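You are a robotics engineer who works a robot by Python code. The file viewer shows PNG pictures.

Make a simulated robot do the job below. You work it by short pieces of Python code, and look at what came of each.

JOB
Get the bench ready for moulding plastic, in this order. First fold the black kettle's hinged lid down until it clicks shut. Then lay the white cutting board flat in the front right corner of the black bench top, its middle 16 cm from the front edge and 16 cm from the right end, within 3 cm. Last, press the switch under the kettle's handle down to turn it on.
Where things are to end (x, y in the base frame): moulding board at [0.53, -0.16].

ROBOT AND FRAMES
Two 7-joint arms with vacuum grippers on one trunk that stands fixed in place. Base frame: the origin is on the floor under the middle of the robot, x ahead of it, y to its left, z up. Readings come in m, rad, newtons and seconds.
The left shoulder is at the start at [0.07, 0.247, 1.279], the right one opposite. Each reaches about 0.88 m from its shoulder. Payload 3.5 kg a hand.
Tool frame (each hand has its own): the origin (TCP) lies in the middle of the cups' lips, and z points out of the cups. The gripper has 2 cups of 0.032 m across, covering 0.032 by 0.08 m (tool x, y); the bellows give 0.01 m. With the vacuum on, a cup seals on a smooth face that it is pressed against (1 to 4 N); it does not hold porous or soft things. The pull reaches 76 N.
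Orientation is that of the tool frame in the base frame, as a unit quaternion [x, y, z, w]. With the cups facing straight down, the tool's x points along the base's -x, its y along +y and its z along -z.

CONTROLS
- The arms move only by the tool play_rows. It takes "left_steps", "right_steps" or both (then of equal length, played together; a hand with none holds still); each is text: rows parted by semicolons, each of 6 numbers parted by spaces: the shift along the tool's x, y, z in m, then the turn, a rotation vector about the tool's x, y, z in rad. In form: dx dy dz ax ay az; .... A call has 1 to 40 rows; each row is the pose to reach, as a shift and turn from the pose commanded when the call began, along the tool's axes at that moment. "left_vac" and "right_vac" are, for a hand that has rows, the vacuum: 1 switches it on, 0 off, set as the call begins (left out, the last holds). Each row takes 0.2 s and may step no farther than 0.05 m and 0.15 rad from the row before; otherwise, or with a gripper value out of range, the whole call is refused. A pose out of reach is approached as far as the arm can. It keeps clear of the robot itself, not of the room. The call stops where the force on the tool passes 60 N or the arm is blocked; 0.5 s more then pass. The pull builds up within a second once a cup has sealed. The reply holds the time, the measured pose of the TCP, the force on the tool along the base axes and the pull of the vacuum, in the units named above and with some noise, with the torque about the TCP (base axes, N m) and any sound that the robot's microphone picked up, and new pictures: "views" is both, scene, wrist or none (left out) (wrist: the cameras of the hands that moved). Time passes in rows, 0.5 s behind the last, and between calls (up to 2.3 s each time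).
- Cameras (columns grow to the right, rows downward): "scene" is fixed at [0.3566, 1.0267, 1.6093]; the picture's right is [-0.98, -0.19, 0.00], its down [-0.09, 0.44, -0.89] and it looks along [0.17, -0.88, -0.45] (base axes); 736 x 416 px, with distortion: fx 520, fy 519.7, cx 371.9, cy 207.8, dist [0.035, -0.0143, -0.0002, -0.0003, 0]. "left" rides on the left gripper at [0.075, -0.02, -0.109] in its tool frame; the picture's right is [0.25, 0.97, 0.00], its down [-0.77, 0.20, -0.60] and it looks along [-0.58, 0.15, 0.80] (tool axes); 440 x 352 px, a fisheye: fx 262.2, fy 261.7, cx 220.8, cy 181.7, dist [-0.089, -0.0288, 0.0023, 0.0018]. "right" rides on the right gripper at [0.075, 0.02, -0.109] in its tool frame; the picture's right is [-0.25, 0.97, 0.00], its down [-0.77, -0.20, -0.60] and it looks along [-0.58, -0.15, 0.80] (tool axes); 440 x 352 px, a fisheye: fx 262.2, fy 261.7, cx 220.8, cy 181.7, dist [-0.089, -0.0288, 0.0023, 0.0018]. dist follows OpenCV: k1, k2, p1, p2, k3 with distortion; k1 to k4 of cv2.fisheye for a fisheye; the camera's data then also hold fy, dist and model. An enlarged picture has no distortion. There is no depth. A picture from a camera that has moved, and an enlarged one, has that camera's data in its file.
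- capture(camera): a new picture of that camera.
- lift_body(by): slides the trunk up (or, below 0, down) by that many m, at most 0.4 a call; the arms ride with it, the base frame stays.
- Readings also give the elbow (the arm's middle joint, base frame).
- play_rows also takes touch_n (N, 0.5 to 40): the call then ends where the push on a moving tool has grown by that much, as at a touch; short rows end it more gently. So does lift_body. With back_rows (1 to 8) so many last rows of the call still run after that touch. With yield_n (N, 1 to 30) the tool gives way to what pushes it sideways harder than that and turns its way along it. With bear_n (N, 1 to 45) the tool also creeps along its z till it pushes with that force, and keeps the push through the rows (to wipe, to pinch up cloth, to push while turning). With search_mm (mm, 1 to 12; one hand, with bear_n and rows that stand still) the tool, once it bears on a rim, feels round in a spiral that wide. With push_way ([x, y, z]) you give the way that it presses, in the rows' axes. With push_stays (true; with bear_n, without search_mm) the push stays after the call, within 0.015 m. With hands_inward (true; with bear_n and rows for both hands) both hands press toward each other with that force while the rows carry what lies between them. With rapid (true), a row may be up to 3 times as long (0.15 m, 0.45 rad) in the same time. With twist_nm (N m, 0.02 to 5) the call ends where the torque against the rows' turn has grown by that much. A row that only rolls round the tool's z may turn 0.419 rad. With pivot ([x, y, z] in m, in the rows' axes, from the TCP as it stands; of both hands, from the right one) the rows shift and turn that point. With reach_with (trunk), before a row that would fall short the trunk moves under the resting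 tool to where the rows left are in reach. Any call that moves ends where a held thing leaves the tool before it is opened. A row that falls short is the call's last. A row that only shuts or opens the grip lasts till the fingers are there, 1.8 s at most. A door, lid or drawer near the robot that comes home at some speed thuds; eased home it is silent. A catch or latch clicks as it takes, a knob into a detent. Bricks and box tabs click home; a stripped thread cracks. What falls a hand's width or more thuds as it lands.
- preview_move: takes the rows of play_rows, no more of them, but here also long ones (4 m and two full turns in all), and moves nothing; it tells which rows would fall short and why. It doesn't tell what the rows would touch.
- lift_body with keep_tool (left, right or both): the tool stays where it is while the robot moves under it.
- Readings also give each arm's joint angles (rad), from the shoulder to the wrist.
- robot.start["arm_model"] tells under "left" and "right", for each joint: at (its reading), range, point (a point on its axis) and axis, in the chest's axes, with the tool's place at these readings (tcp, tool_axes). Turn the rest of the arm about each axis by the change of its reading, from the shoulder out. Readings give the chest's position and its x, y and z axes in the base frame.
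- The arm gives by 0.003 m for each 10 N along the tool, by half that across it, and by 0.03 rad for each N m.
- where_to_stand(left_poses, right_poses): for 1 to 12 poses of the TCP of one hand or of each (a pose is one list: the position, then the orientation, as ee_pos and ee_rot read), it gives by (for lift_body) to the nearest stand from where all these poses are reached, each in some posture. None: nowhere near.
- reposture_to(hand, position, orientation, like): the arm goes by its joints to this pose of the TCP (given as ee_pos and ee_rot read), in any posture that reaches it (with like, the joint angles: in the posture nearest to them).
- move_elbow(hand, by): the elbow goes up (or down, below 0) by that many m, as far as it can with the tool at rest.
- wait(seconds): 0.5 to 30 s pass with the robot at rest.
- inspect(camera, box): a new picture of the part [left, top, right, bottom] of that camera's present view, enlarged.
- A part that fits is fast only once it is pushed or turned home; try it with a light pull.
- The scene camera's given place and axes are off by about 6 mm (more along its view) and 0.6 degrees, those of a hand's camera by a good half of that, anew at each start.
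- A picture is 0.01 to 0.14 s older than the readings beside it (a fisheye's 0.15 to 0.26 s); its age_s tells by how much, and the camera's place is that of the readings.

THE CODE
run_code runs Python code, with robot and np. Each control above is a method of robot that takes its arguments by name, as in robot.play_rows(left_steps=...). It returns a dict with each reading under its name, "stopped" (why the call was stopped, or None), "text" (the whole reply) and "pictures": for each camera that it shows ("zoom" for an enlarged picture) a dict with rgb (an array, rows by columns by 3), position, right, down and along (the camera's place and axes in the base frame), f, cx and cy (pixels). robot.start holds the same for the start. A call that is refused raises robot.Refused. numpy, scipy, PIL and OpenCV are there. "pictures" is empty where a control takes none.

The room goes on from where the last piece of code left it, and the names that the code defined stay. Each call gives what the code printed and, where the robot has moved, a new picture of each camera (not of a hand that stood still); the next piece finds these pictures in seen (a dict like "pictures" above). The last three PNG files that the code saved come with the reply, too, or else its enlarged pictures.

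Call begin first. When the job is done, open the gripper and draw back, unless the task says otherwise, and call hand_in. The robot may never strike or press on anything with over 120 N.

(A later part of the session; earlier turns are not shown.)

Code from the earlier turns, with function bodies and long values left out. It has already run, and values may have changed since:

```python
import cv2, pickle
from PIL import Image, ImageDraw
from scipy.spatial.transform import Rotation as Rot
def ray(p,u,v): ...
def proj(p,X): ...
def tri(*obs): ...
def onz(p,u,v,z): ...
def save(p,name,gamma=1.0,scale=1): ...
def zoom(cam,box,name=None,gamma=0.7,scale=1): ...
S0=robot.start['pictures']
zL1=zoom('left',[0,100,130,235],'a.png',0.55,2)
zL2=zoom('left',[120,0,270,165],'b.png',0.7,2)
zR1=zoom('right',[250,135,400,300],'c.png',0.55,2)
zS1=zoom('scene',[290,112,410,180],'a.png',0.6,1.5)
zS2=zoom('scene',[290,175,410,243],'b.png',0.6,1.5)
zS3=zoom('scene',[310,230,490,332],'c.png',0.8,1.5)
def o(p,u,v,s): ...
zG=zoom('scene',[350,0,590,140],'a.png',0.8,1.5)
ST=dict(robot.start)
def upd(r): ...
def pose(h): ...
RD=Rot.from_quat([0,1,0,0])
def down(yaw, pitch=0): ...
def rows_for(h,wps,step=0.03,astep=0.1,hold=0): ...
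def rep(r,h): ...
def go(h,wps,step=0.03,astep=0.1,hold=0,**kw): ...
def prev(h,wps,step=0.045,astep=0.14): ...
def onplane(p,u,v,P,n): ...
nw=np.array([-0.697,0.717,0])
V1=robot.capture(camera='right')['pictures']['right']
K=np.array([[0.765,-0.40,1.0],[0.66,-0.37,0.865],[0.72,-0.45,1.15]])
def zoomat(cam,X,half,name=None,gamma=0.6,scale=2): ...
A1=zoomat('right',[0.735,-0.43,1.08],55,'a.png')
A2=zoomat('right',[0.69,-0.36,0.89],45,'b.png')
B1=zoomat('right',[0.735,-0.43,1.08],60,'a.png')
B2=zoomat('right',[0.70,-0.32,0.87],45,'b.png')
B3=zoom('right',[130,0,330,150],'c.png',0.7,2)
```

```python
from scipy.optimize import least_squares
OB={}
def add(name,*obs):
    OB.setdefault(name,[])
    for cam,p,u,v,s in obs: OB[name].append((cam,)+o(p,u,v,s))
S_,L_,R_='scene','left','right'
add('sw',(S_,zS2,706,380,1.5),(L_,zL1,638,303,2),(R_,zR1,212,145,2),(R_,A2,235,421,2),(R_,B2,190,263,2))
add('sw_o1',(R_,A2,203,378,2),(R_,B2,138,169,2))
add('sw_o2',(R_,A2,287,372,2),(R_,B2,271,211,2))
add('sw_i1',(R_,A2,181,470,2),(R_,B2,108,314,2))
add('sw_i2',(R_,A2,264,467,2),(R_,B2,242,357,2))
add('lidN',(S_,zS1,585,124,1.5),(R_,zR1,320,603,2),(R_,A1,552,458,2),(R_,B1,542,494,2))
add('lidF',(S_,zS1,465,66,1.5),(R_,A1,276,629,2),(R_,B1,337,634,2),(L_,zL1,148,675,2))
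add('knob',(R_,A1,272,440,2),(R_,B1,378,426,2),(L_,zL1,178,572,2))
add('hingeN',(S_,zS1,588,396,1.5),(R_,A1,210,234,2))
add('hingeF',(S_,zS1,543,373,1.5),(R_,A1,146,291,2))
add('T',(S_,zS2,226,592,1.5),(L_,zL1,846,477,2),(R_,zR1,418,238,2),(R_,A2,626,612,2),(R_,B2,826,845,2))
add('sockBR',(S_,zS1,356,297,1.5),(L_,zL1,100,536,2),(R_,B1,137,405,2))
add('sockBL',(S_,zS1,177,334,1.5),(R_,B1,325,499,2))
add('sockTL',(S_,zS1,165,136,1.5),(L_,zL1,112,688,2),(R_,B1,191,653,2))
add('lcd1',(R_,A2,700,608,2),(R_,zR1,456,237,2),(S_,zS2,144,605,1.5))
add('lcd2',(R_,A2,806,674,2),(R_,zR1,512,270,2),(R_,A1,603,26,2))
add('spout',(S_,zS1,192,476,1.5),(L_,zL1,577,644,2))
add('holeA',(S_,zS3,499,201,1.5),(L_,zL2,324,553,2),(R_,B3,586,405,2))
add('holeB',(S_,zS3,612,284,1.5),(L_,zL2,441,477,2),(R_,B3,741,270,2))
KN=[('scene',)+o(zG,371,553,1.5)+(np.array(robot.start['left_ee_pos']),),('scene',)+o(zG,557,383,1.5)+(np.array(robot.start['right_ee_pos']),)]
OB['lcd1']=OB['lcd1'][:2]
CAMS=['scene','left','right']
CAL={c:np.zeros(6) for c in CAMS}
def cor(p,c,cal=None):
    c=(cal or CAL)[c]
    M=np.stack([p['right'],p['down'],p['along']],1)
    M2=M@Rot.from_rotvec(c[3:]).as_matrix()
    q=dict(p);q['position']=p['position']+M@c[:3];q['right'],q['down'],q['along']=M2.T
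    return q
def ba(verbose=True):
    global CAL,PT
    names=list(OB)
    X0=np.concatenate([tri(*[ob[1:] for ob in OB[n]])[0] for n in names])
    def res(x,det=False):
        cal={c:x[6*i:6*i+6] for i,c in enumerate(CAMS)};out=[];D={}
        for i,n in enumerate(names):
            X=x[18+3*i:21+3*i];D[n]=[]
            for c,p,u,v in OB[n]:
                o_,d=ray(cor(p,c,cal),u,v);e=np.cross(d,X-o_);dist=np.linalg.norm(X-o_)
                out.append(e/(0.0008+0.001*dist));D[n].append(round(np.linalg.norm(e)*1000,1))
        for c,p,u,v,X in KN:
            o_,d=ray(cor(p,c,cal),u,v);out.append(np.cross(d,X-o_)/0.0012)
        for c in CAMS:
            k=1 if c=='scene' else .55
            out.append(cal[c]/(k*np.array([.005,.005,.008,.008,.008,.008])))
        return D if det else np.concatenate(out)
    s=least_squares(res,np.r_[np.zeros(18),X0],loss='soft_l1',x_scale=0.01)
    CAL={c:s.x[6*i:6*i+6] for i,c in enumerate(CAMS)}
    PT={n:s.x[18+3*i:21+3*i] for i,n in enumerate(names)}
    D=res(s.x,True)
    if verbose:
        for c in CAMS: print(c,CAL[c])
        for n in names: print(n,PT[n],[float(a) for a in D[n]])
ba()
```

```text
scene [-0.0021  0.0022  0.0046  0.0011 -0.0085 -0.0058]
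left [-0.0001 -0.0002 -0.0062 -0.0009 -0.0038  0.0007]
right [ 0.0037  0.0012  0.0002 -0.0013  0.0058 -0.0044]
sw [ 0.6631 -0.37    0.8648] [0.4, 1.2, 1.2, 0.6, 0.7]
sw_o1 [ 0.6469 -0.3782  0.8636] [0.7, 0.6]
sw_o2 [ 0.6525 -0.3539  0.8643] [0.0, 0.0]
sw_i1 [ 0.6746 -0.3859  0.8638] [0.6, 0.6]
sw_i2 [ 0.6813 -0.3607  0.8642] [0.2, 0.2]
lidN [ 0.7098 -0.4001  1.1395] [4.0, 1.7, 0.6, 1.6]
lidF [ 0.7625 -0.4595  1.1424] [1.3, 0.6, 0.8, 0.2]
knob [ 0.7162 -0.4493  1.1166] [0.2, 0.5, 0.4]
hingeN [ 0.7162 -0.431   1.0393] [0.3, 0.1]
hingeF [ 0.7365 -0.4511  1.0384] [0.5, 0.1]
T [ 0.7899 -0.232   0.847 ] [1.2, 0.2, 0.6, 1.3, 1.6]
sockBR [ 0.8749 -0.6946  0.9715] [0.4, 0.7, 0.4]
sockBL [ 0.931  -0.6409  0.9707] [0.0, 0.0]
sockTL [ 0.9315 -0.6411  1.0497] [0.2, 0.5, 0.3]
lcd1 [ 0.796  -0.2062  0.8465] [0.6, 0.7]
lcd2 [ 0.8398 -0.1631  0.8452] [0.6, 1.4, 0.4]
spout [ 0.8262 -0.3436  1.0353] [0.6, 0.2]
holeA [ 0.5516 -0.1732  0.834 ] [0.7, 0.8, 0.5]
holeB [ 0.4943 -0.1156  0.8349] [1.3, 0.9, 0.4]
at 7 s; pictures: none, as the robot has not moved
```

```python
H=(PT['hingeN']+PT['hingeF'])/2
yawK=43.0
a=np.array([np.cos(np.radians(yawK)),np.sin(np.radians(yawK)),0]);n=np.array([-a[1],a[0],0]);Z=np.array([0,0,1.])
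def lidpt(phi,r,h,l=0):
    f=np.radians(phi);return H+r*(np.cos(f)*a+np.sin(f)*Z)+h*(-np.sin(f)*a+np.cos(f)*Z)+l*n
def overlay(p,cam,curves,name,gamma=0.6,scale=2):
    im=Image.fromarray((255*(p['rgb']/255.)**gamma).astype(np.uint8));im=im.resize((int(im.width*scale),int(im.height*scale)),Image.BICUBIC)
    d=ImageDraw.Draw(im);q=cor(p,cam)
    for c,col in curves:
        for u,v in (proj(q,np.array(c))+.5)*scale-.5: d.ellipse([u-1.5,v-1.5,u+1.5,v+1.5],fill=col)
    im.save(name)
T=np.linspace(0,2*np.pi,40)
for k in('lidN','lidF','knob','spout','sw'): d=PT[k]-H;print(k,d@a,d@n,d[2])
cv=[([lidpt(80,0.0746+0.013*np.cos(t),0.031,0.013*np.sin(t)) for t in T],'red'),
    ([lidpt(80,0.062+0.058*np.cos(t),0.002,0.058*np.sin(t)) for t in T],'yellow'),
    ([lidpt(0,0.062+0.058*np.cos(t),-0.003,0.058*np.sin(t)) for t in T],'cyan'),
    ([H+l*n for l in np.linspace(-.015,.015,7)],'lime')]
overlay(A1,'right',cv,'a.png');overlay(B1,'right',cv,'b.png');overlay(zS1,'scene',cv,'c.png',scale=1.5)
def arcpose(phi,h=0.031,r=0.0746): return (lidpt(phi,r,h,0.024),down(yawK,phi))
r=prev('right',[([0.56,-0.45,1.22],down(30,30)),(lidpt(80,0.0746,0.09,0.024),down(yawK,80))]+[arcpose(f) for f in range(80,-1,-8)])
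```

```text
lidN 0.015830933016600407 0.04126937704519267 0.10060901313173853
lidF 0.013886720519123158 -0.038151990949020595 0.10349356267054866
knob -0.013122663863944343 0.0008785595915433707 0.07772611995797041
spout 0.13949836555971595 0.0032106069098564592 -0.0035332838796184873
sw 0.002190654950490329 0.09511156946860638 -0.1741141001239641
right hand would fall short: row 24 (row 24: the arm is stretched; short by 0.007 m and 0.087 rad; no clear posture reaches the last pose from here; it does with the tool turned by [-0.384, -0.367, 0.0] rad about the base axes; with reach_with the robot looks for a place from which the rows are in reach)
at 7 s; pictures: scene, a.png, b.png, c.png
```

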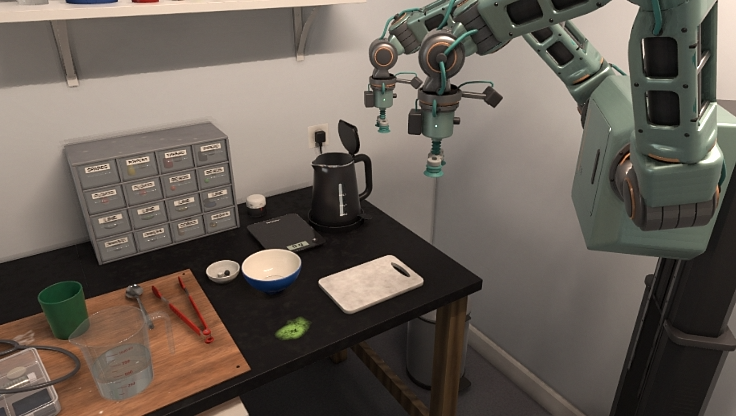

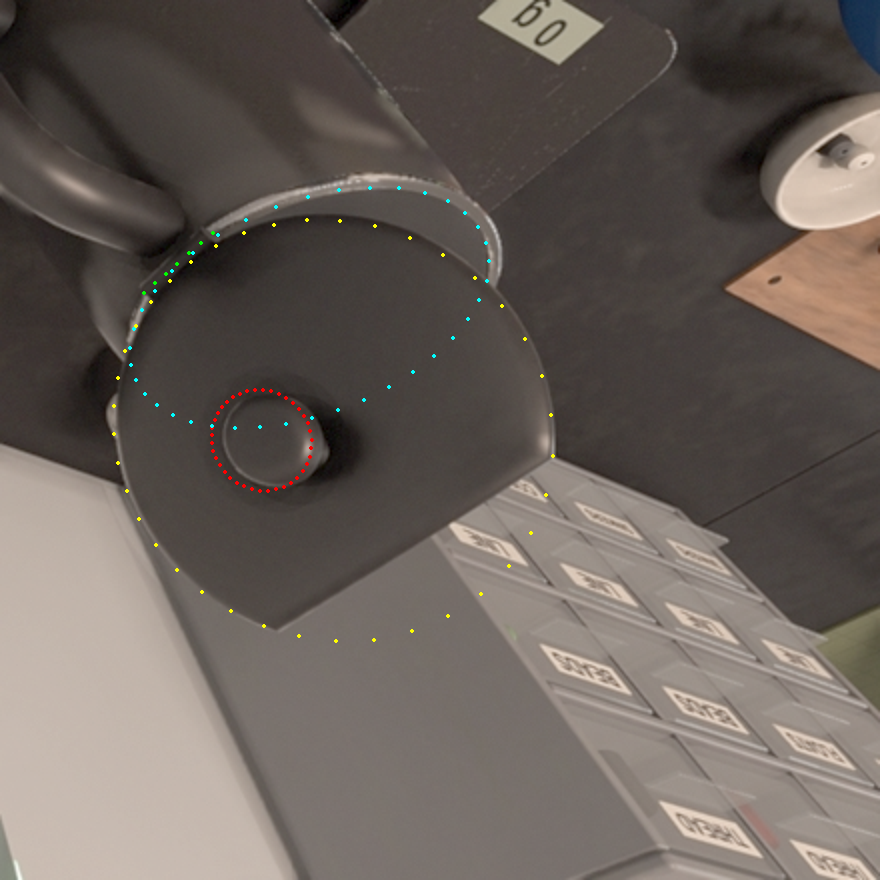

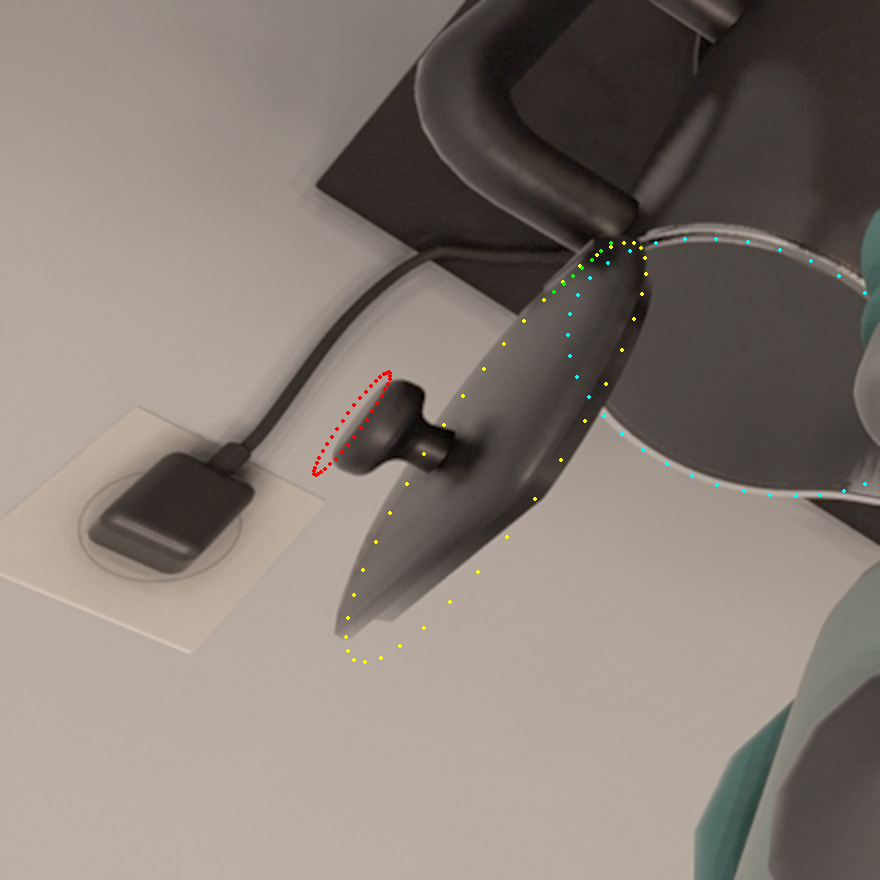

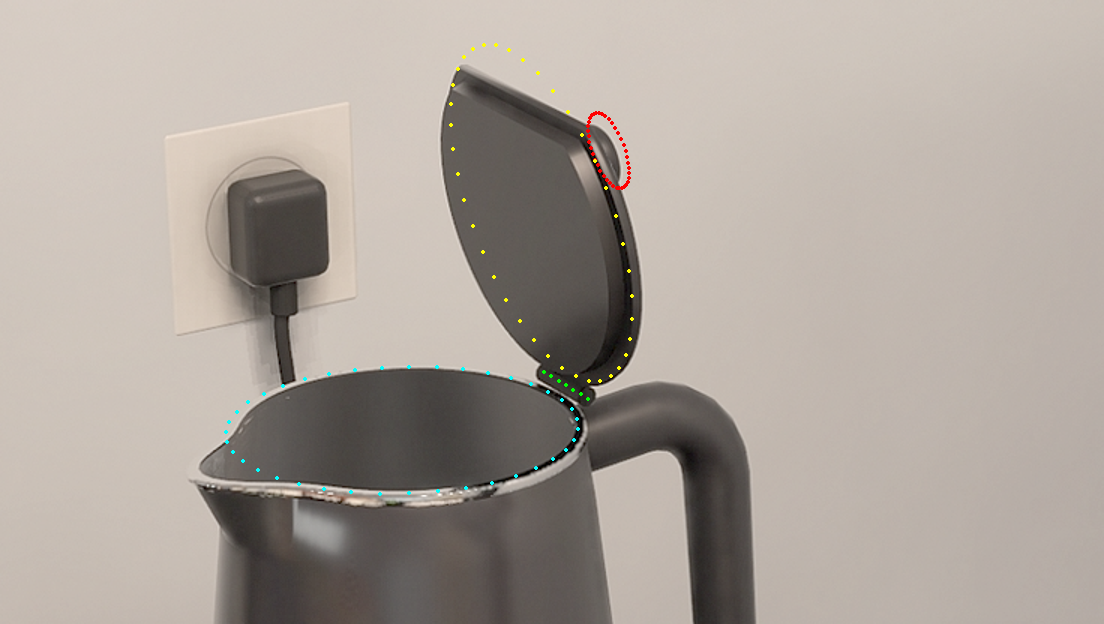

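```python
def arcpose(phi,h=0.030,r=0.074): return (lidpt(phi,r,h,0.024),down(yawK,18+phi*52/80))
w0=[([0.56,-0.45,1.20],down(30,30)),arcpose(80,0.09)]
r=prev('right',w0+[arcpose(f) for f in range(80,-9,-8)])
if 'every row' in r['text']:
    go('right',w0,hold=2)
    go('right',[arcpose(80,0.05)],step=0.01,hold=2,touch_n=3)
    print(ST['right_joint angles'])
    z1=zoomat('scene',PT['knob'],45,'a.png',0.7,1.5)
    z2=zoomat('right',PT['knob'],90,'b.png',0.6,2)
    overlay(z2,'right',[([lidpt(80,0.074+0.012*np.cos(t),0.026,0.012*np.sin(t)) for t in T],'red'),([pose('right')[0]+pose('right')[1].apply([0.016*np.cos(t),-0.024+0.016*np.sin(t),0]) for t in T],'yellow')],'b.png')
```

```text
every row is in reach
t 10.8 stopped None pos [0.6543, -0.4737, 1.1252] rot [-0.301, 0.76, 0.214, 0.535] F [0.7, 0.6, -1.0] T [0.02, -0.01, 0.04] pull 0.1 elbow [0.2966, -0.5121, 1.3629]
  extra {'left_mean force': [-0.11, 0.05, 0.24], 'right_mean force': [0.08, -0.04, 0.09], "right joints allow a turn about the tool's z of": [4.712, -2.269]}
t 13.2 stopped None pos [0.6854, -0.4494, 1.1213] rot [-0.3, 0.762, 0.208, 0.536] F [0.5, 0.1, -0.7] T [0.0, -0.01, 0.04] pull 0.1 elbow [0.3182, -0.4979, 1.3563]
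  extra {'left_mean force': [0.01, -0.14, 0.08], 'right_mean force': [0.54, 0.07, 0.02], "right joints allow a turn about the tool's z of": [4.712, -2.269]}
[1.995, 0.766, -0.082, 1.114, -1.098, -0.318, -0.883]
at 13 s; pictures: scene, right, a.png, b.png
```

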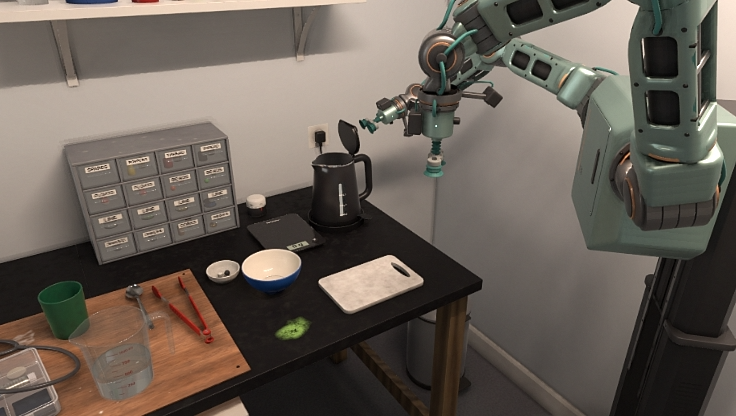

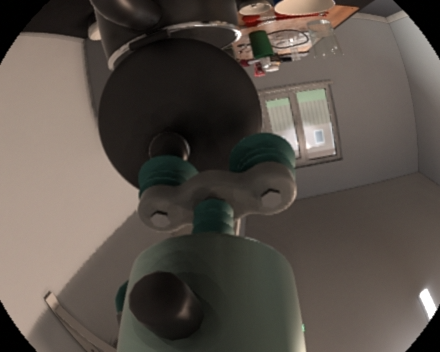

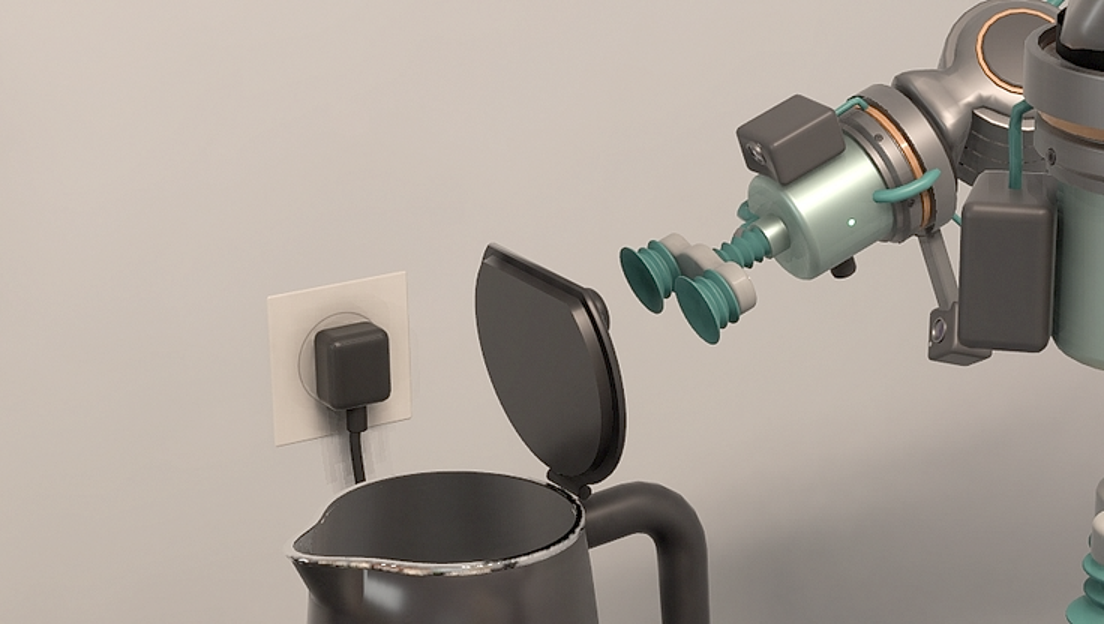

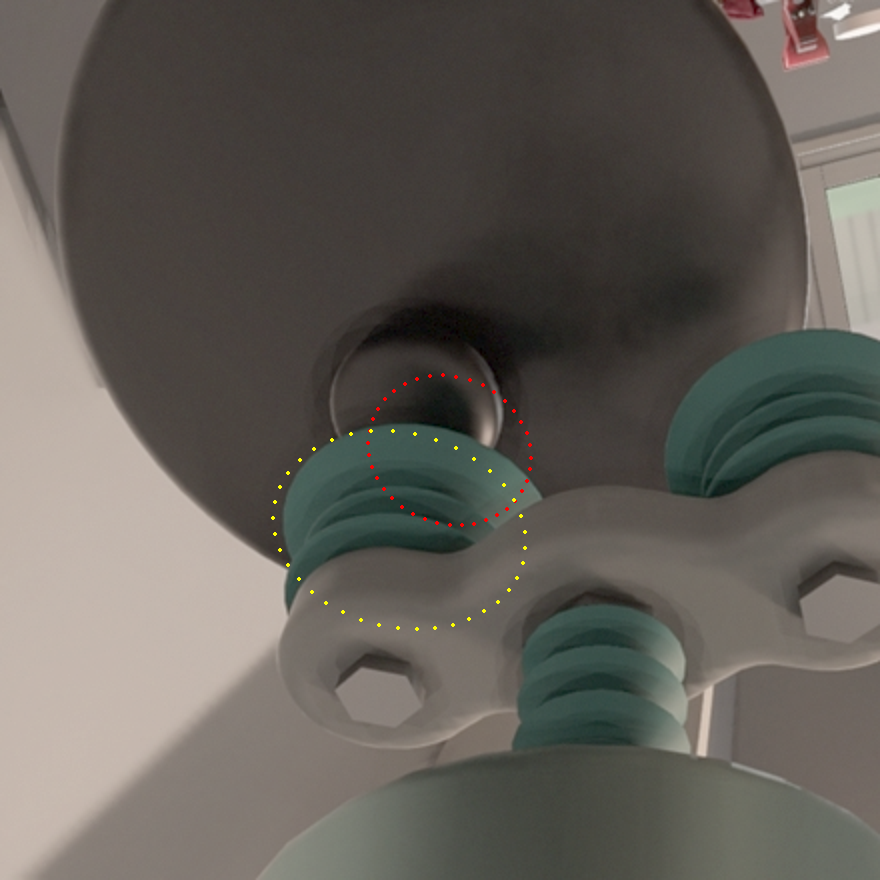

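```python
z3=zoom('right',[80,0,280,110],'a.png',0.5,2)
overlay(z3,'right',[([lidpt(80,0.062+0.058*np.cos(t),0.002,0.058*np.sin(t)) for t in T],'yellow'),([PT['hingeN'],PT['hingeF']],'lime')],'a.png',0.5)
p_,R__=pose('right')
cupm=p_+R__.apply([0,-0.024,0]);cupp=p_+R__.apply([0,0.024,0])
print(proj(cor(z1,'scene'),[cupm,cupp])*1.5, proj(cor(z2,'right'),[cupm,cupp])*2)
print(z2['position'], p_+R__.apply([0.075,0.02,-0.109]))
z4=zoom('right',[120,110,320,250],'b.png',0.6,2)
overlay(z4,'right',[([p_+R__.apply([0.016*np.cos(t),s*0.024+0.016*np.sin(t),0]) for t in T],'yellow') for s in (-1,1)],'b.png')
```

```text
[[634.2583 291.3933]
 [689.9896 321.0963]] [[400.1568 536.7435]
 [769.4728 459.3105]]
[ 0.5776 -0.5201  1.0869] [ 0.578  -0.5218  1.0877]
at 13 s; pictures: a.png, b.png
```

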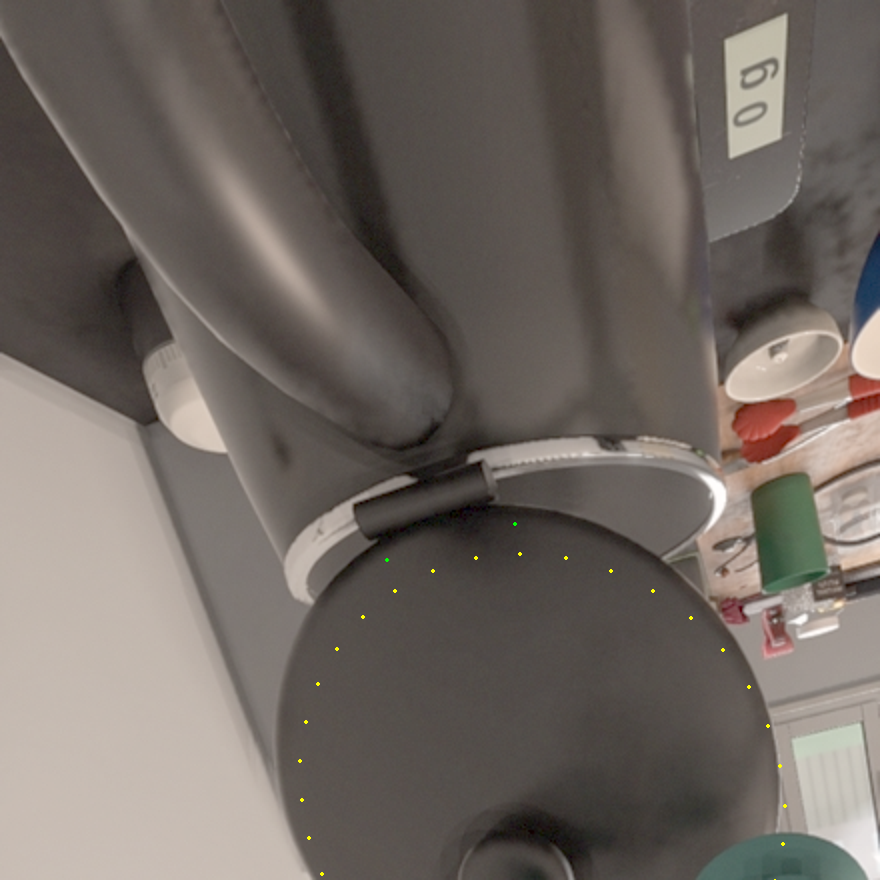

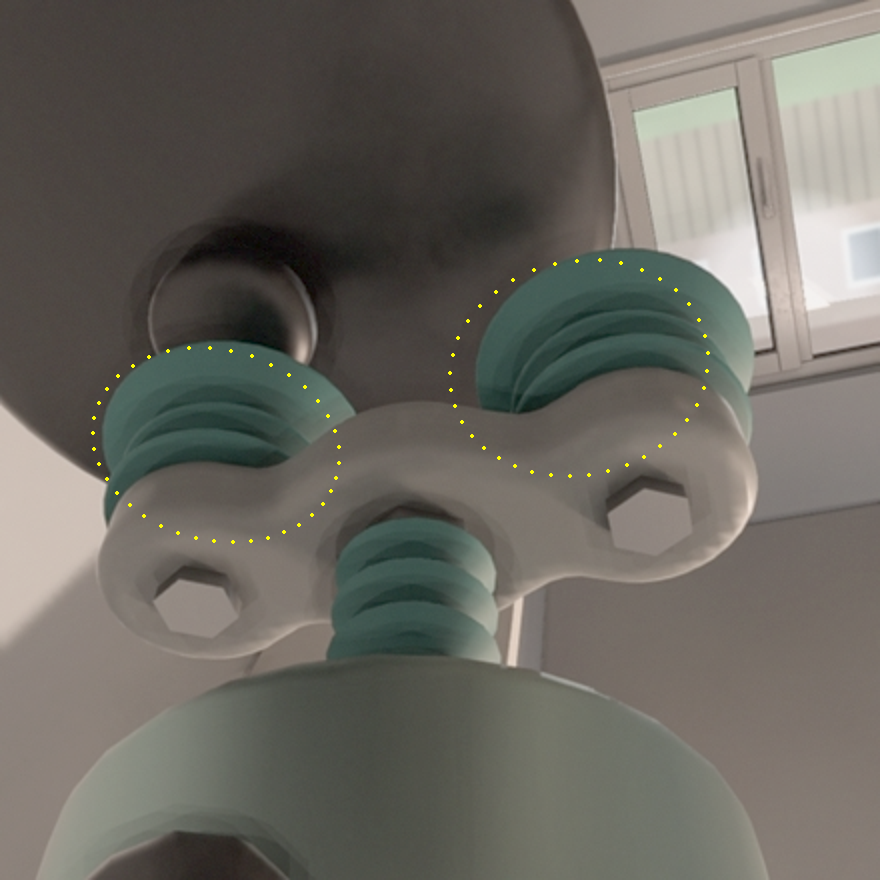

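```python
add('knob',(R_,z2,417,418,2))
add('hingeN',(R_,z3,490,481,2),(S_,z1,585,492,1.5))
add('hingeF',(R_,z3,361,522,2))
add('lcd1',(R_,z3,787,15,2));add('lcd2',(R_,z3,782,140,2))
add('lidF',(S_,z1,492,244,1.5))
KN+=[('scene',)+o(z1,641,281,1.5)+(cupm,),('scene',)+o(z1,697,310,1.5)+(cupp,)]
KN+=[('right',)+o(z4,233,443,2)+(cupm,),('right',)+o(z4,615,364,2)+(cupp,)]
ba()
H=(PT['hingeN']+PT['hingeF'])/2
for k in('lidN','lidF','knob','spout','sw'): d=PT[k]-H;print(k,d@a,d@n,d[2])
overlay(z4,'right',[([p_+R__.apply([0.016*np.cos(t),s*0.024+0.016*np.sin(t),0]) for t in T],'yellow') for s in (-1,1)]+[([lidpt(80,0.074+0.012*np.cos(t),0.026,0.012*np.sin(t)) for t in T],'red')],'b.png')
print('cup rel knob',[(cupm-PT['knob'])@v for v in (a,n,Z)])
```

```text
scene [-0.0009 -0.0012 -0.0047 -0.0041 -0.011  -0.0044]
left [-0.001  -0.0002 -0.0027 -0.0005 -0.0039  0.0017]
right [ 0.0008  0.0023  0.0054  0.0009  0.006  -0.0024]
sw [ 0.6671 -0.3726  0.8581] [0.5, 1.3, 1.6, 1.0, 0.6]
sw_o1 [ 0.6503 -0.3809  0.8579] [0.8, 0.8]
sw_o2 [ 0.656  -0.3565  0.8587] [0.2, 0.2]
sw_i1 [ 0.6782 -0.3887  0.8581] [0.8, 0.7]
sw_i2 [ 0.6849 -0.3634  0.8585] [0.1, 0.1]
lidN [ 0.7141 -0.4034  1.1348] [4.3, 2.1, 0.8, 1.7]
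lidF [ 0.7675 -0.4631  1.1373] [0.6, 0.7, 0.8, 0.2, 1.1]
knob [ 0.7212 -0.4532  1.1112] [0.6, 0.4, 0.3, 0.4]
hingeN [ 0.7206 -0.4343  1.0337] [0.3, 0.2, 0.1, 0.2]
hingeF [ 0.7408 -0.4543  1.0331] [0.3, 0.2, 0.1]
T [ 0.795  -0.2339  0.84  ] [1.4, 0.2, 0.5, 1.8, 1.7]
sockBR [ 0.8817 -0.7019  0.9635] [0.8, 0.9, 0.5]
sockBL [ 0.9382 -0.6475  0.9627] [0.0, 0.0]
sockTL [ 0.9383 -0.6471  1.043 ] [0.1, 0.3, 0.2]
lcd1 [ 0.7998 -0.2091  0.8418] [0.6, 1.0, 0.3]
lcd2 [ 0.8409 -0.1681  0.8435] [0.7, 1.7, 0.5, 0.1]
spout [ 0.831  -0.3459  1.03  ] [0.8, 0.3]
holeA [ 0.5549 -0.1744  0.8267] [0.6, 0.7, 0.6]
holeB [ 0.4972 -0.1162  0.8279] [2.4, 0.9, 0.3]
lidN 0.015791923531180835 0.04128036536773735 0.10142830733904695
lidF 0.014096466484112025 -0.03885863542530692 0.10394068767804798
knob -0.013005383394674018 -3.21864902344857e-06 0.0778150095039527
spout 0.1404969877671519 0.003574883971119738 -0.003358392661063192
sw 0.0023758170906574 0.09584963581391544 -0.1753338449372812
cup rel knob [np.float64(-0.023657984045520424), np.float64(0.003188143604440092), np.float64(0.01019713085877827)]
at 13 s; pictures: b.png
```

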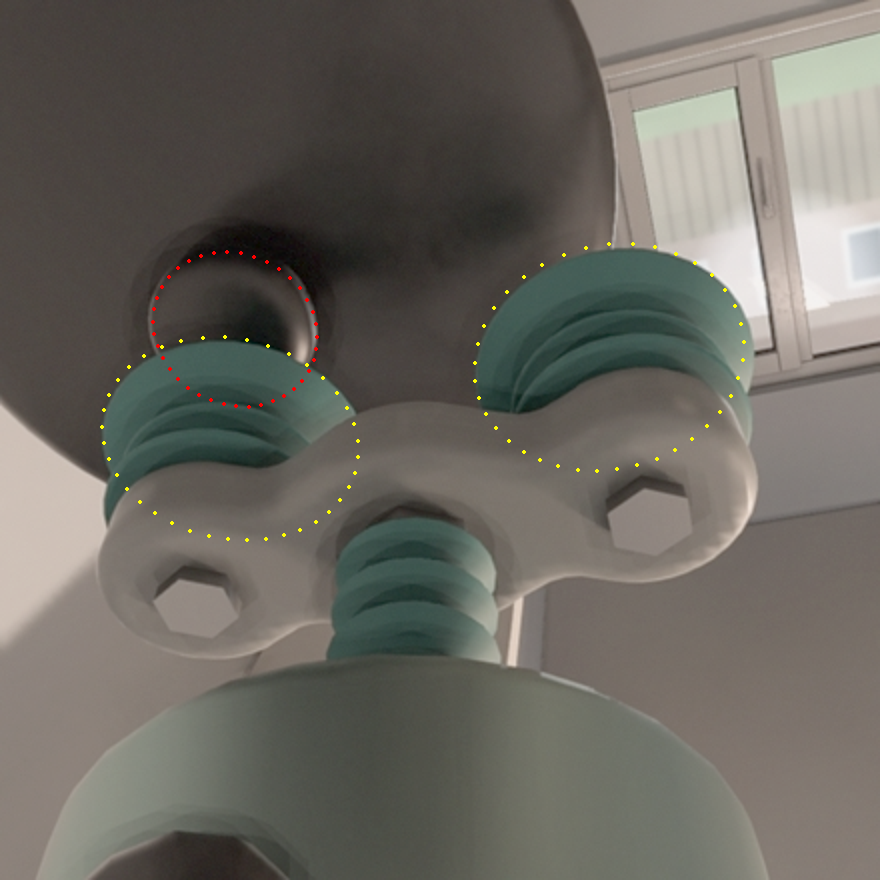

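```python
prev('right',[arcpose(80,0.04)]+[arcpose(f) for f in range(80,-9,-8)])
go('right',[arcpose(80,0.042)]+[arcpose(f) for f in range(80,54,-5)],step=0.005,hold=2,touch_n=3)
z1=zoomat('scene',PT['knob']-[0,0,0.03],45,'a.png',0.7,1.5)
```

```text
every row is in reach
t 17.3 stopped None pos [0.727, -0.4131, 1.1111] rot [-0.327, 0.832, 0.165, 0.417] F [0.5, -0.7, -0.5] T [-0.01, 0.02, -0.04] pull 0.0 elbow [0.3521, -0.4446, 1.3802]
  extra {'left_mean force': [0.07, 0.07, -0.19], 'right_mean force': [-0.19, -0.15, -0.13], "right joints allow a turn about the tool's z of": [5.411, -2.793], 'heard': 'click'}
at 17 s; pictures: scene, right, a.png
```

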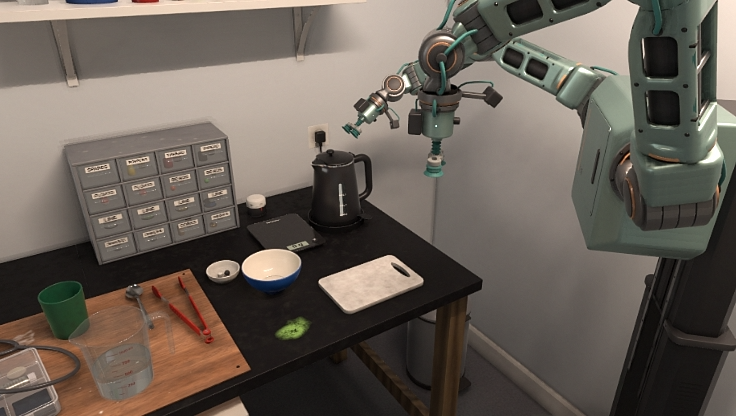

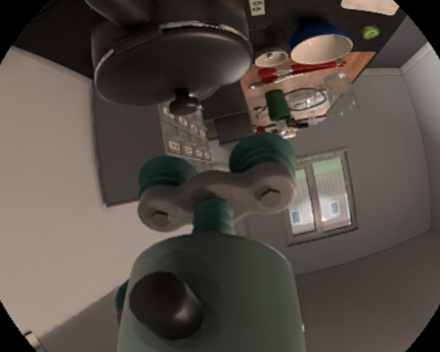

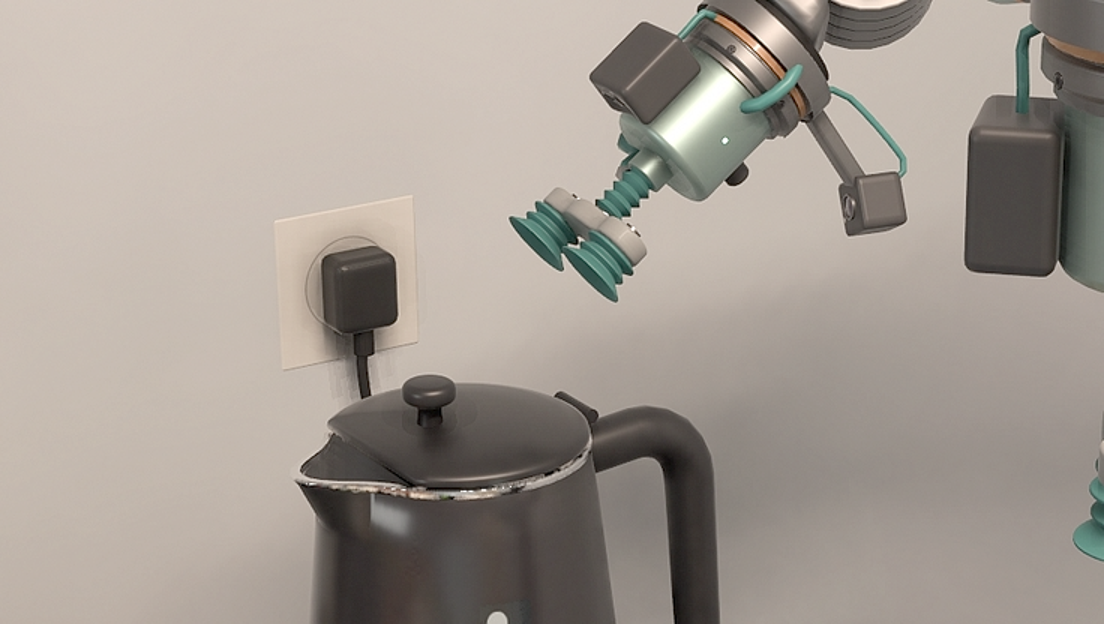

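```python
z1=zoomat('scene',lidpt(0,0.06,0.0),30,'a.png',0.6,1.5)
z2=zoom('right',[85,0,265,130],'b.png',0.5,2)
kn=lambda f:[lidpt(f,0.074+0.012*np.cos(t),0.026,0.012*np.sin(t)) for t in T]
overlay(z2,'right',[(kn(0),'red'),([lidpt(0,0.062+0.058*np.cos(t),0.002,0.058*np.sin(t)) for t in T],'yellow')],'c.png',0.5)
```

```text
at 17 s; pictures: a.png, b.png, c.png
```

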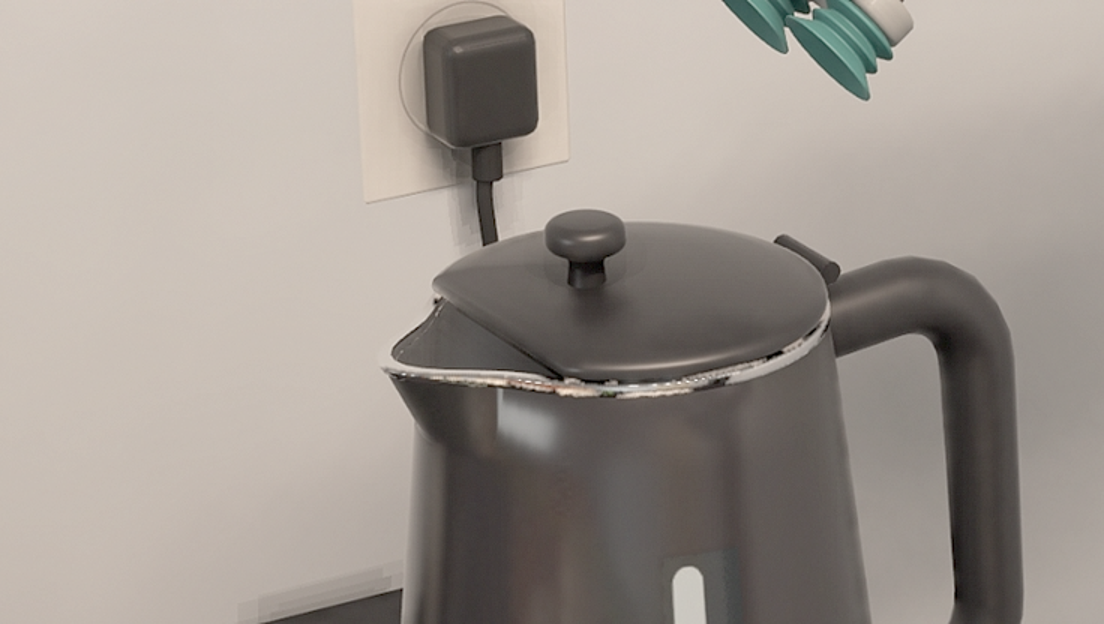

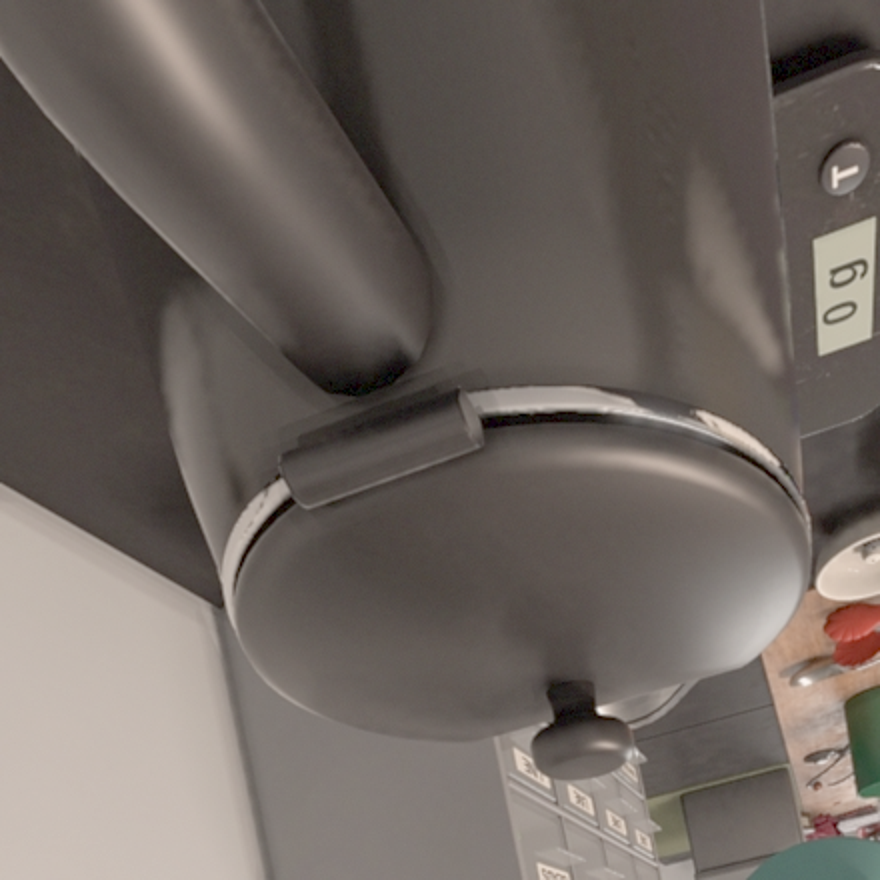

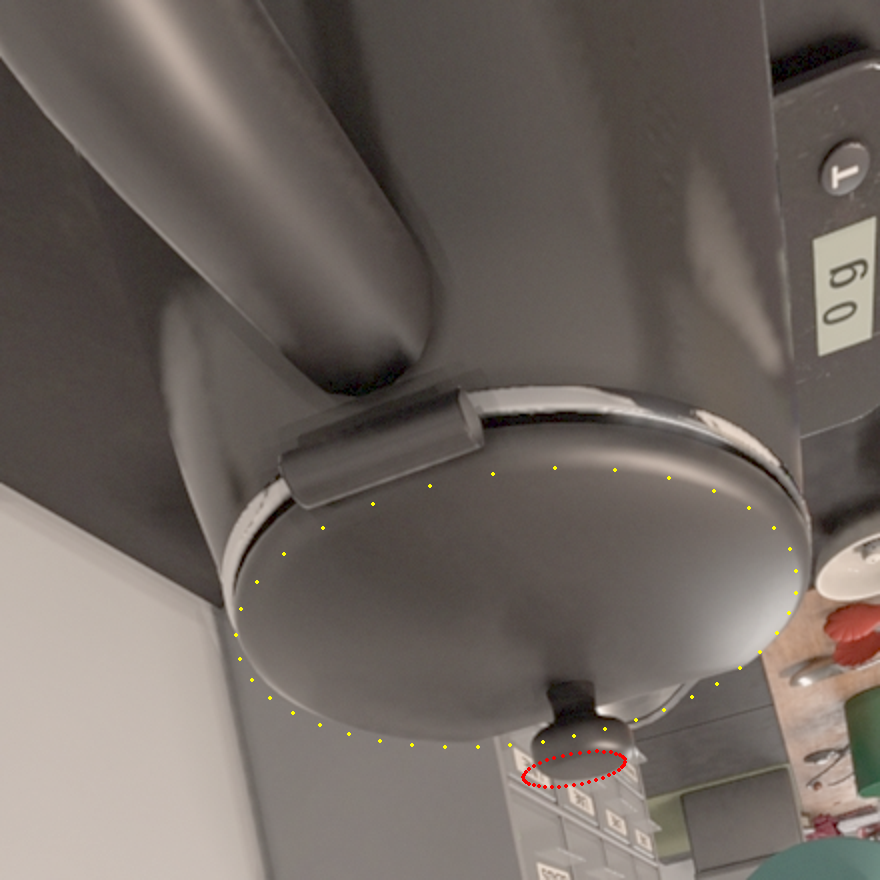

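```python
go('right',[arcpose(0,0.075),arcpose(0,0.042)],step=0.02,hold=1)
go('right',[arcpose(0,0.015)],step=0.002,touch_n=5)
z1=zoomat('scene',lidpt(0,0.06,0.0),30,'a.png',0.6,1.5)
go('right',[arcpose(0,0.09)],step=0.015,hold=1)
z2=zoomat('scene',lidpt(0,0.06,0.0),30,'b.png',0.6,1.5)
print(H)
```

```text
t 19.8 stopped None pos [0.767, -0.3774, 1.0766] rot [-0.363, 0.918, 0.056, 0.147] F [0.5, 0.0, -0.6] T [-0.01, 0.01, 0.01] pull 0.1 elbow [0.4079, -0.3579, 1.3167]
  extra {"right joints allow a turn about the tool's z of": [4.712, -2.618]}
t 23.3 stopped None pos [0.7687, -0.3767, 1.0496] rot [-0.363, 0.919, 0.061, 0.144] F [-1.7, 1.6, 3.0] T [-0.02, 0.0, -0.02] pull 0.1 elbow [0.4116, -0.3549, 1.2945]
  extra {"right joints allow a turn about the tool's z of": [4.538, -2.443]}
t 24.9 stopped None pos [0.7697, -0.3757, 1.1218] rot [-0.362, 0.919, 0.054, 0.147] F [0.2, -0.2, -0.2] T [0.01, -0.03, -0.02] pull 0.0 elbow [0.4037, -0.3568, 1.3422]
  extra {"right joints allow a turn about the tool's z of": [4.538, -2.618]}
[ 0.7307 -0.4443  1.0334]
at 25 s; pictures: scene, right, a.png, b.png
```

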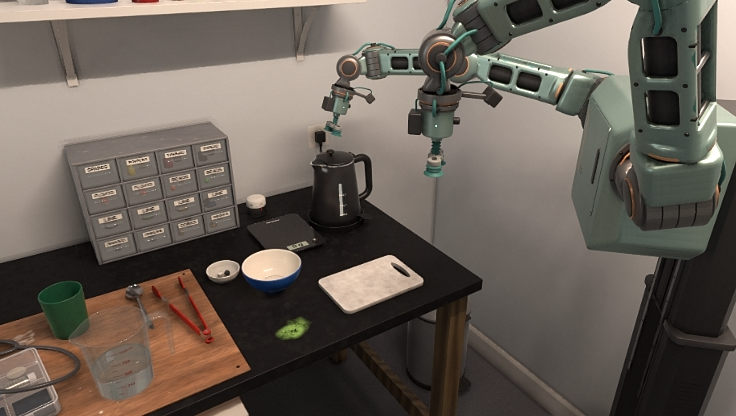

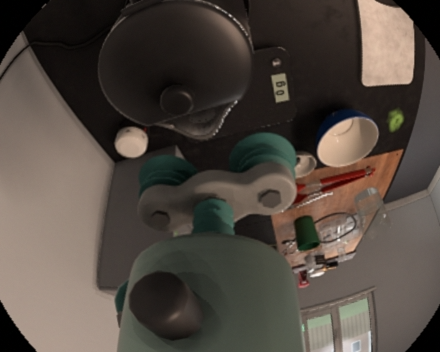

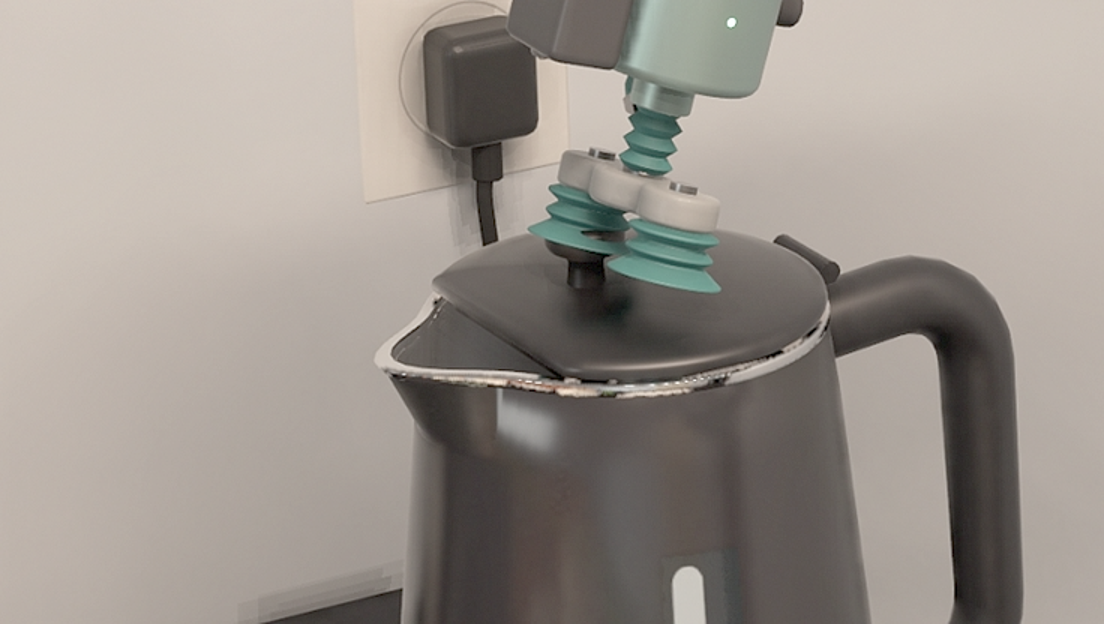

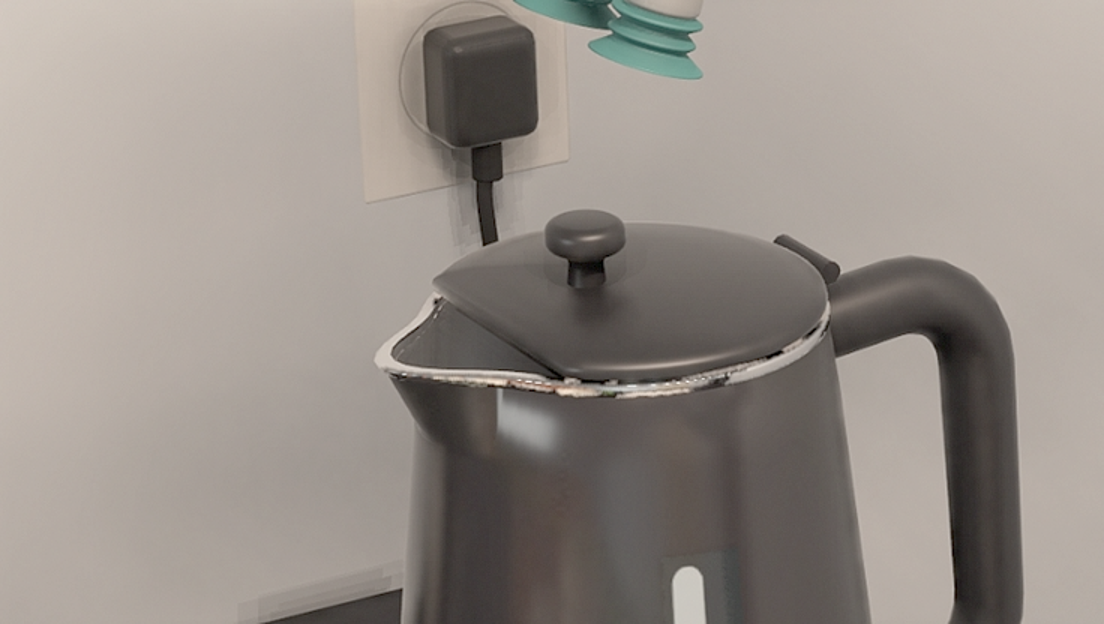

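```python
go('right',[([0.70,-0.32,1.15],down(43,10)),([0.60,-0.15,1.10],down(43,0))],step=0.025,hold=2)
C0=robot.capture(camera='right')['pictures']['right']
C1=zoom('right',[110,0,350,200],'a.png',0.7,2)
def topview(p,cam,z,name,c=(0.52,-0.13),half=0.28,res=0.0006,gamma=0.7,marks=()):
    N=int(2*half/res);ii,jj=np.mgrid[0:N,0:N]
    X=np.stack([c[0]+half-ii*res,c[1]+half-jj*res,np.full(ii.shape,z)],-1).reshape(-1,3)
    uv=proj(cor(p,cam),X).reshape(N,N,2).astype(np.float32)
    im=cv2.remap(p['rgb'],uv[...,0],uv[...,1],cv2.INTER_CUBIC)
    im2=Image.fromarray((255*(im/255.)**gamma).astype(np.uint8));d=ImageDraw.Draw(im2)
    for m in marks:
        u,v=(c[1]+half-m[1])/res,(c[0]+half-m[0])/res;d.line([u-8,v,u+8,v],fill='red');d.line([u,v-8,u,v+8],fill='red')
    im2.save(name);return im,(lambda u,v:np.array([c[0]+half-v*res,c[1]+half-u*res]))
im,f=topview(C0,'right',0.827,'b.png',marks=[(0.53,-0.16)])
im,f=topview(S0['scene'],'scene',0.827,'c.png',marks=[(0.53,-0.16)])
```

```text
t 28.3 stopped None pos [0.5983, -0.1492, 1.0999] rot [-0.365, 0.931, 0.002, 0.0] F [0.0, 0.3, -0.7] T [-0.03, -0.01, -0.03] pull 0.1 elbow [0.3379, -0.1478, 1.4933]
  extra {'left_mean force': [0.38, -0.12, -0.03], 'right_mean force': [0.03, 0.23, 0.1], "right joints allow a turn about the tool's z of": [4.189, 0.0]}
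at 28 s; pictures: scene, right, a.png, b.png, c.png
```

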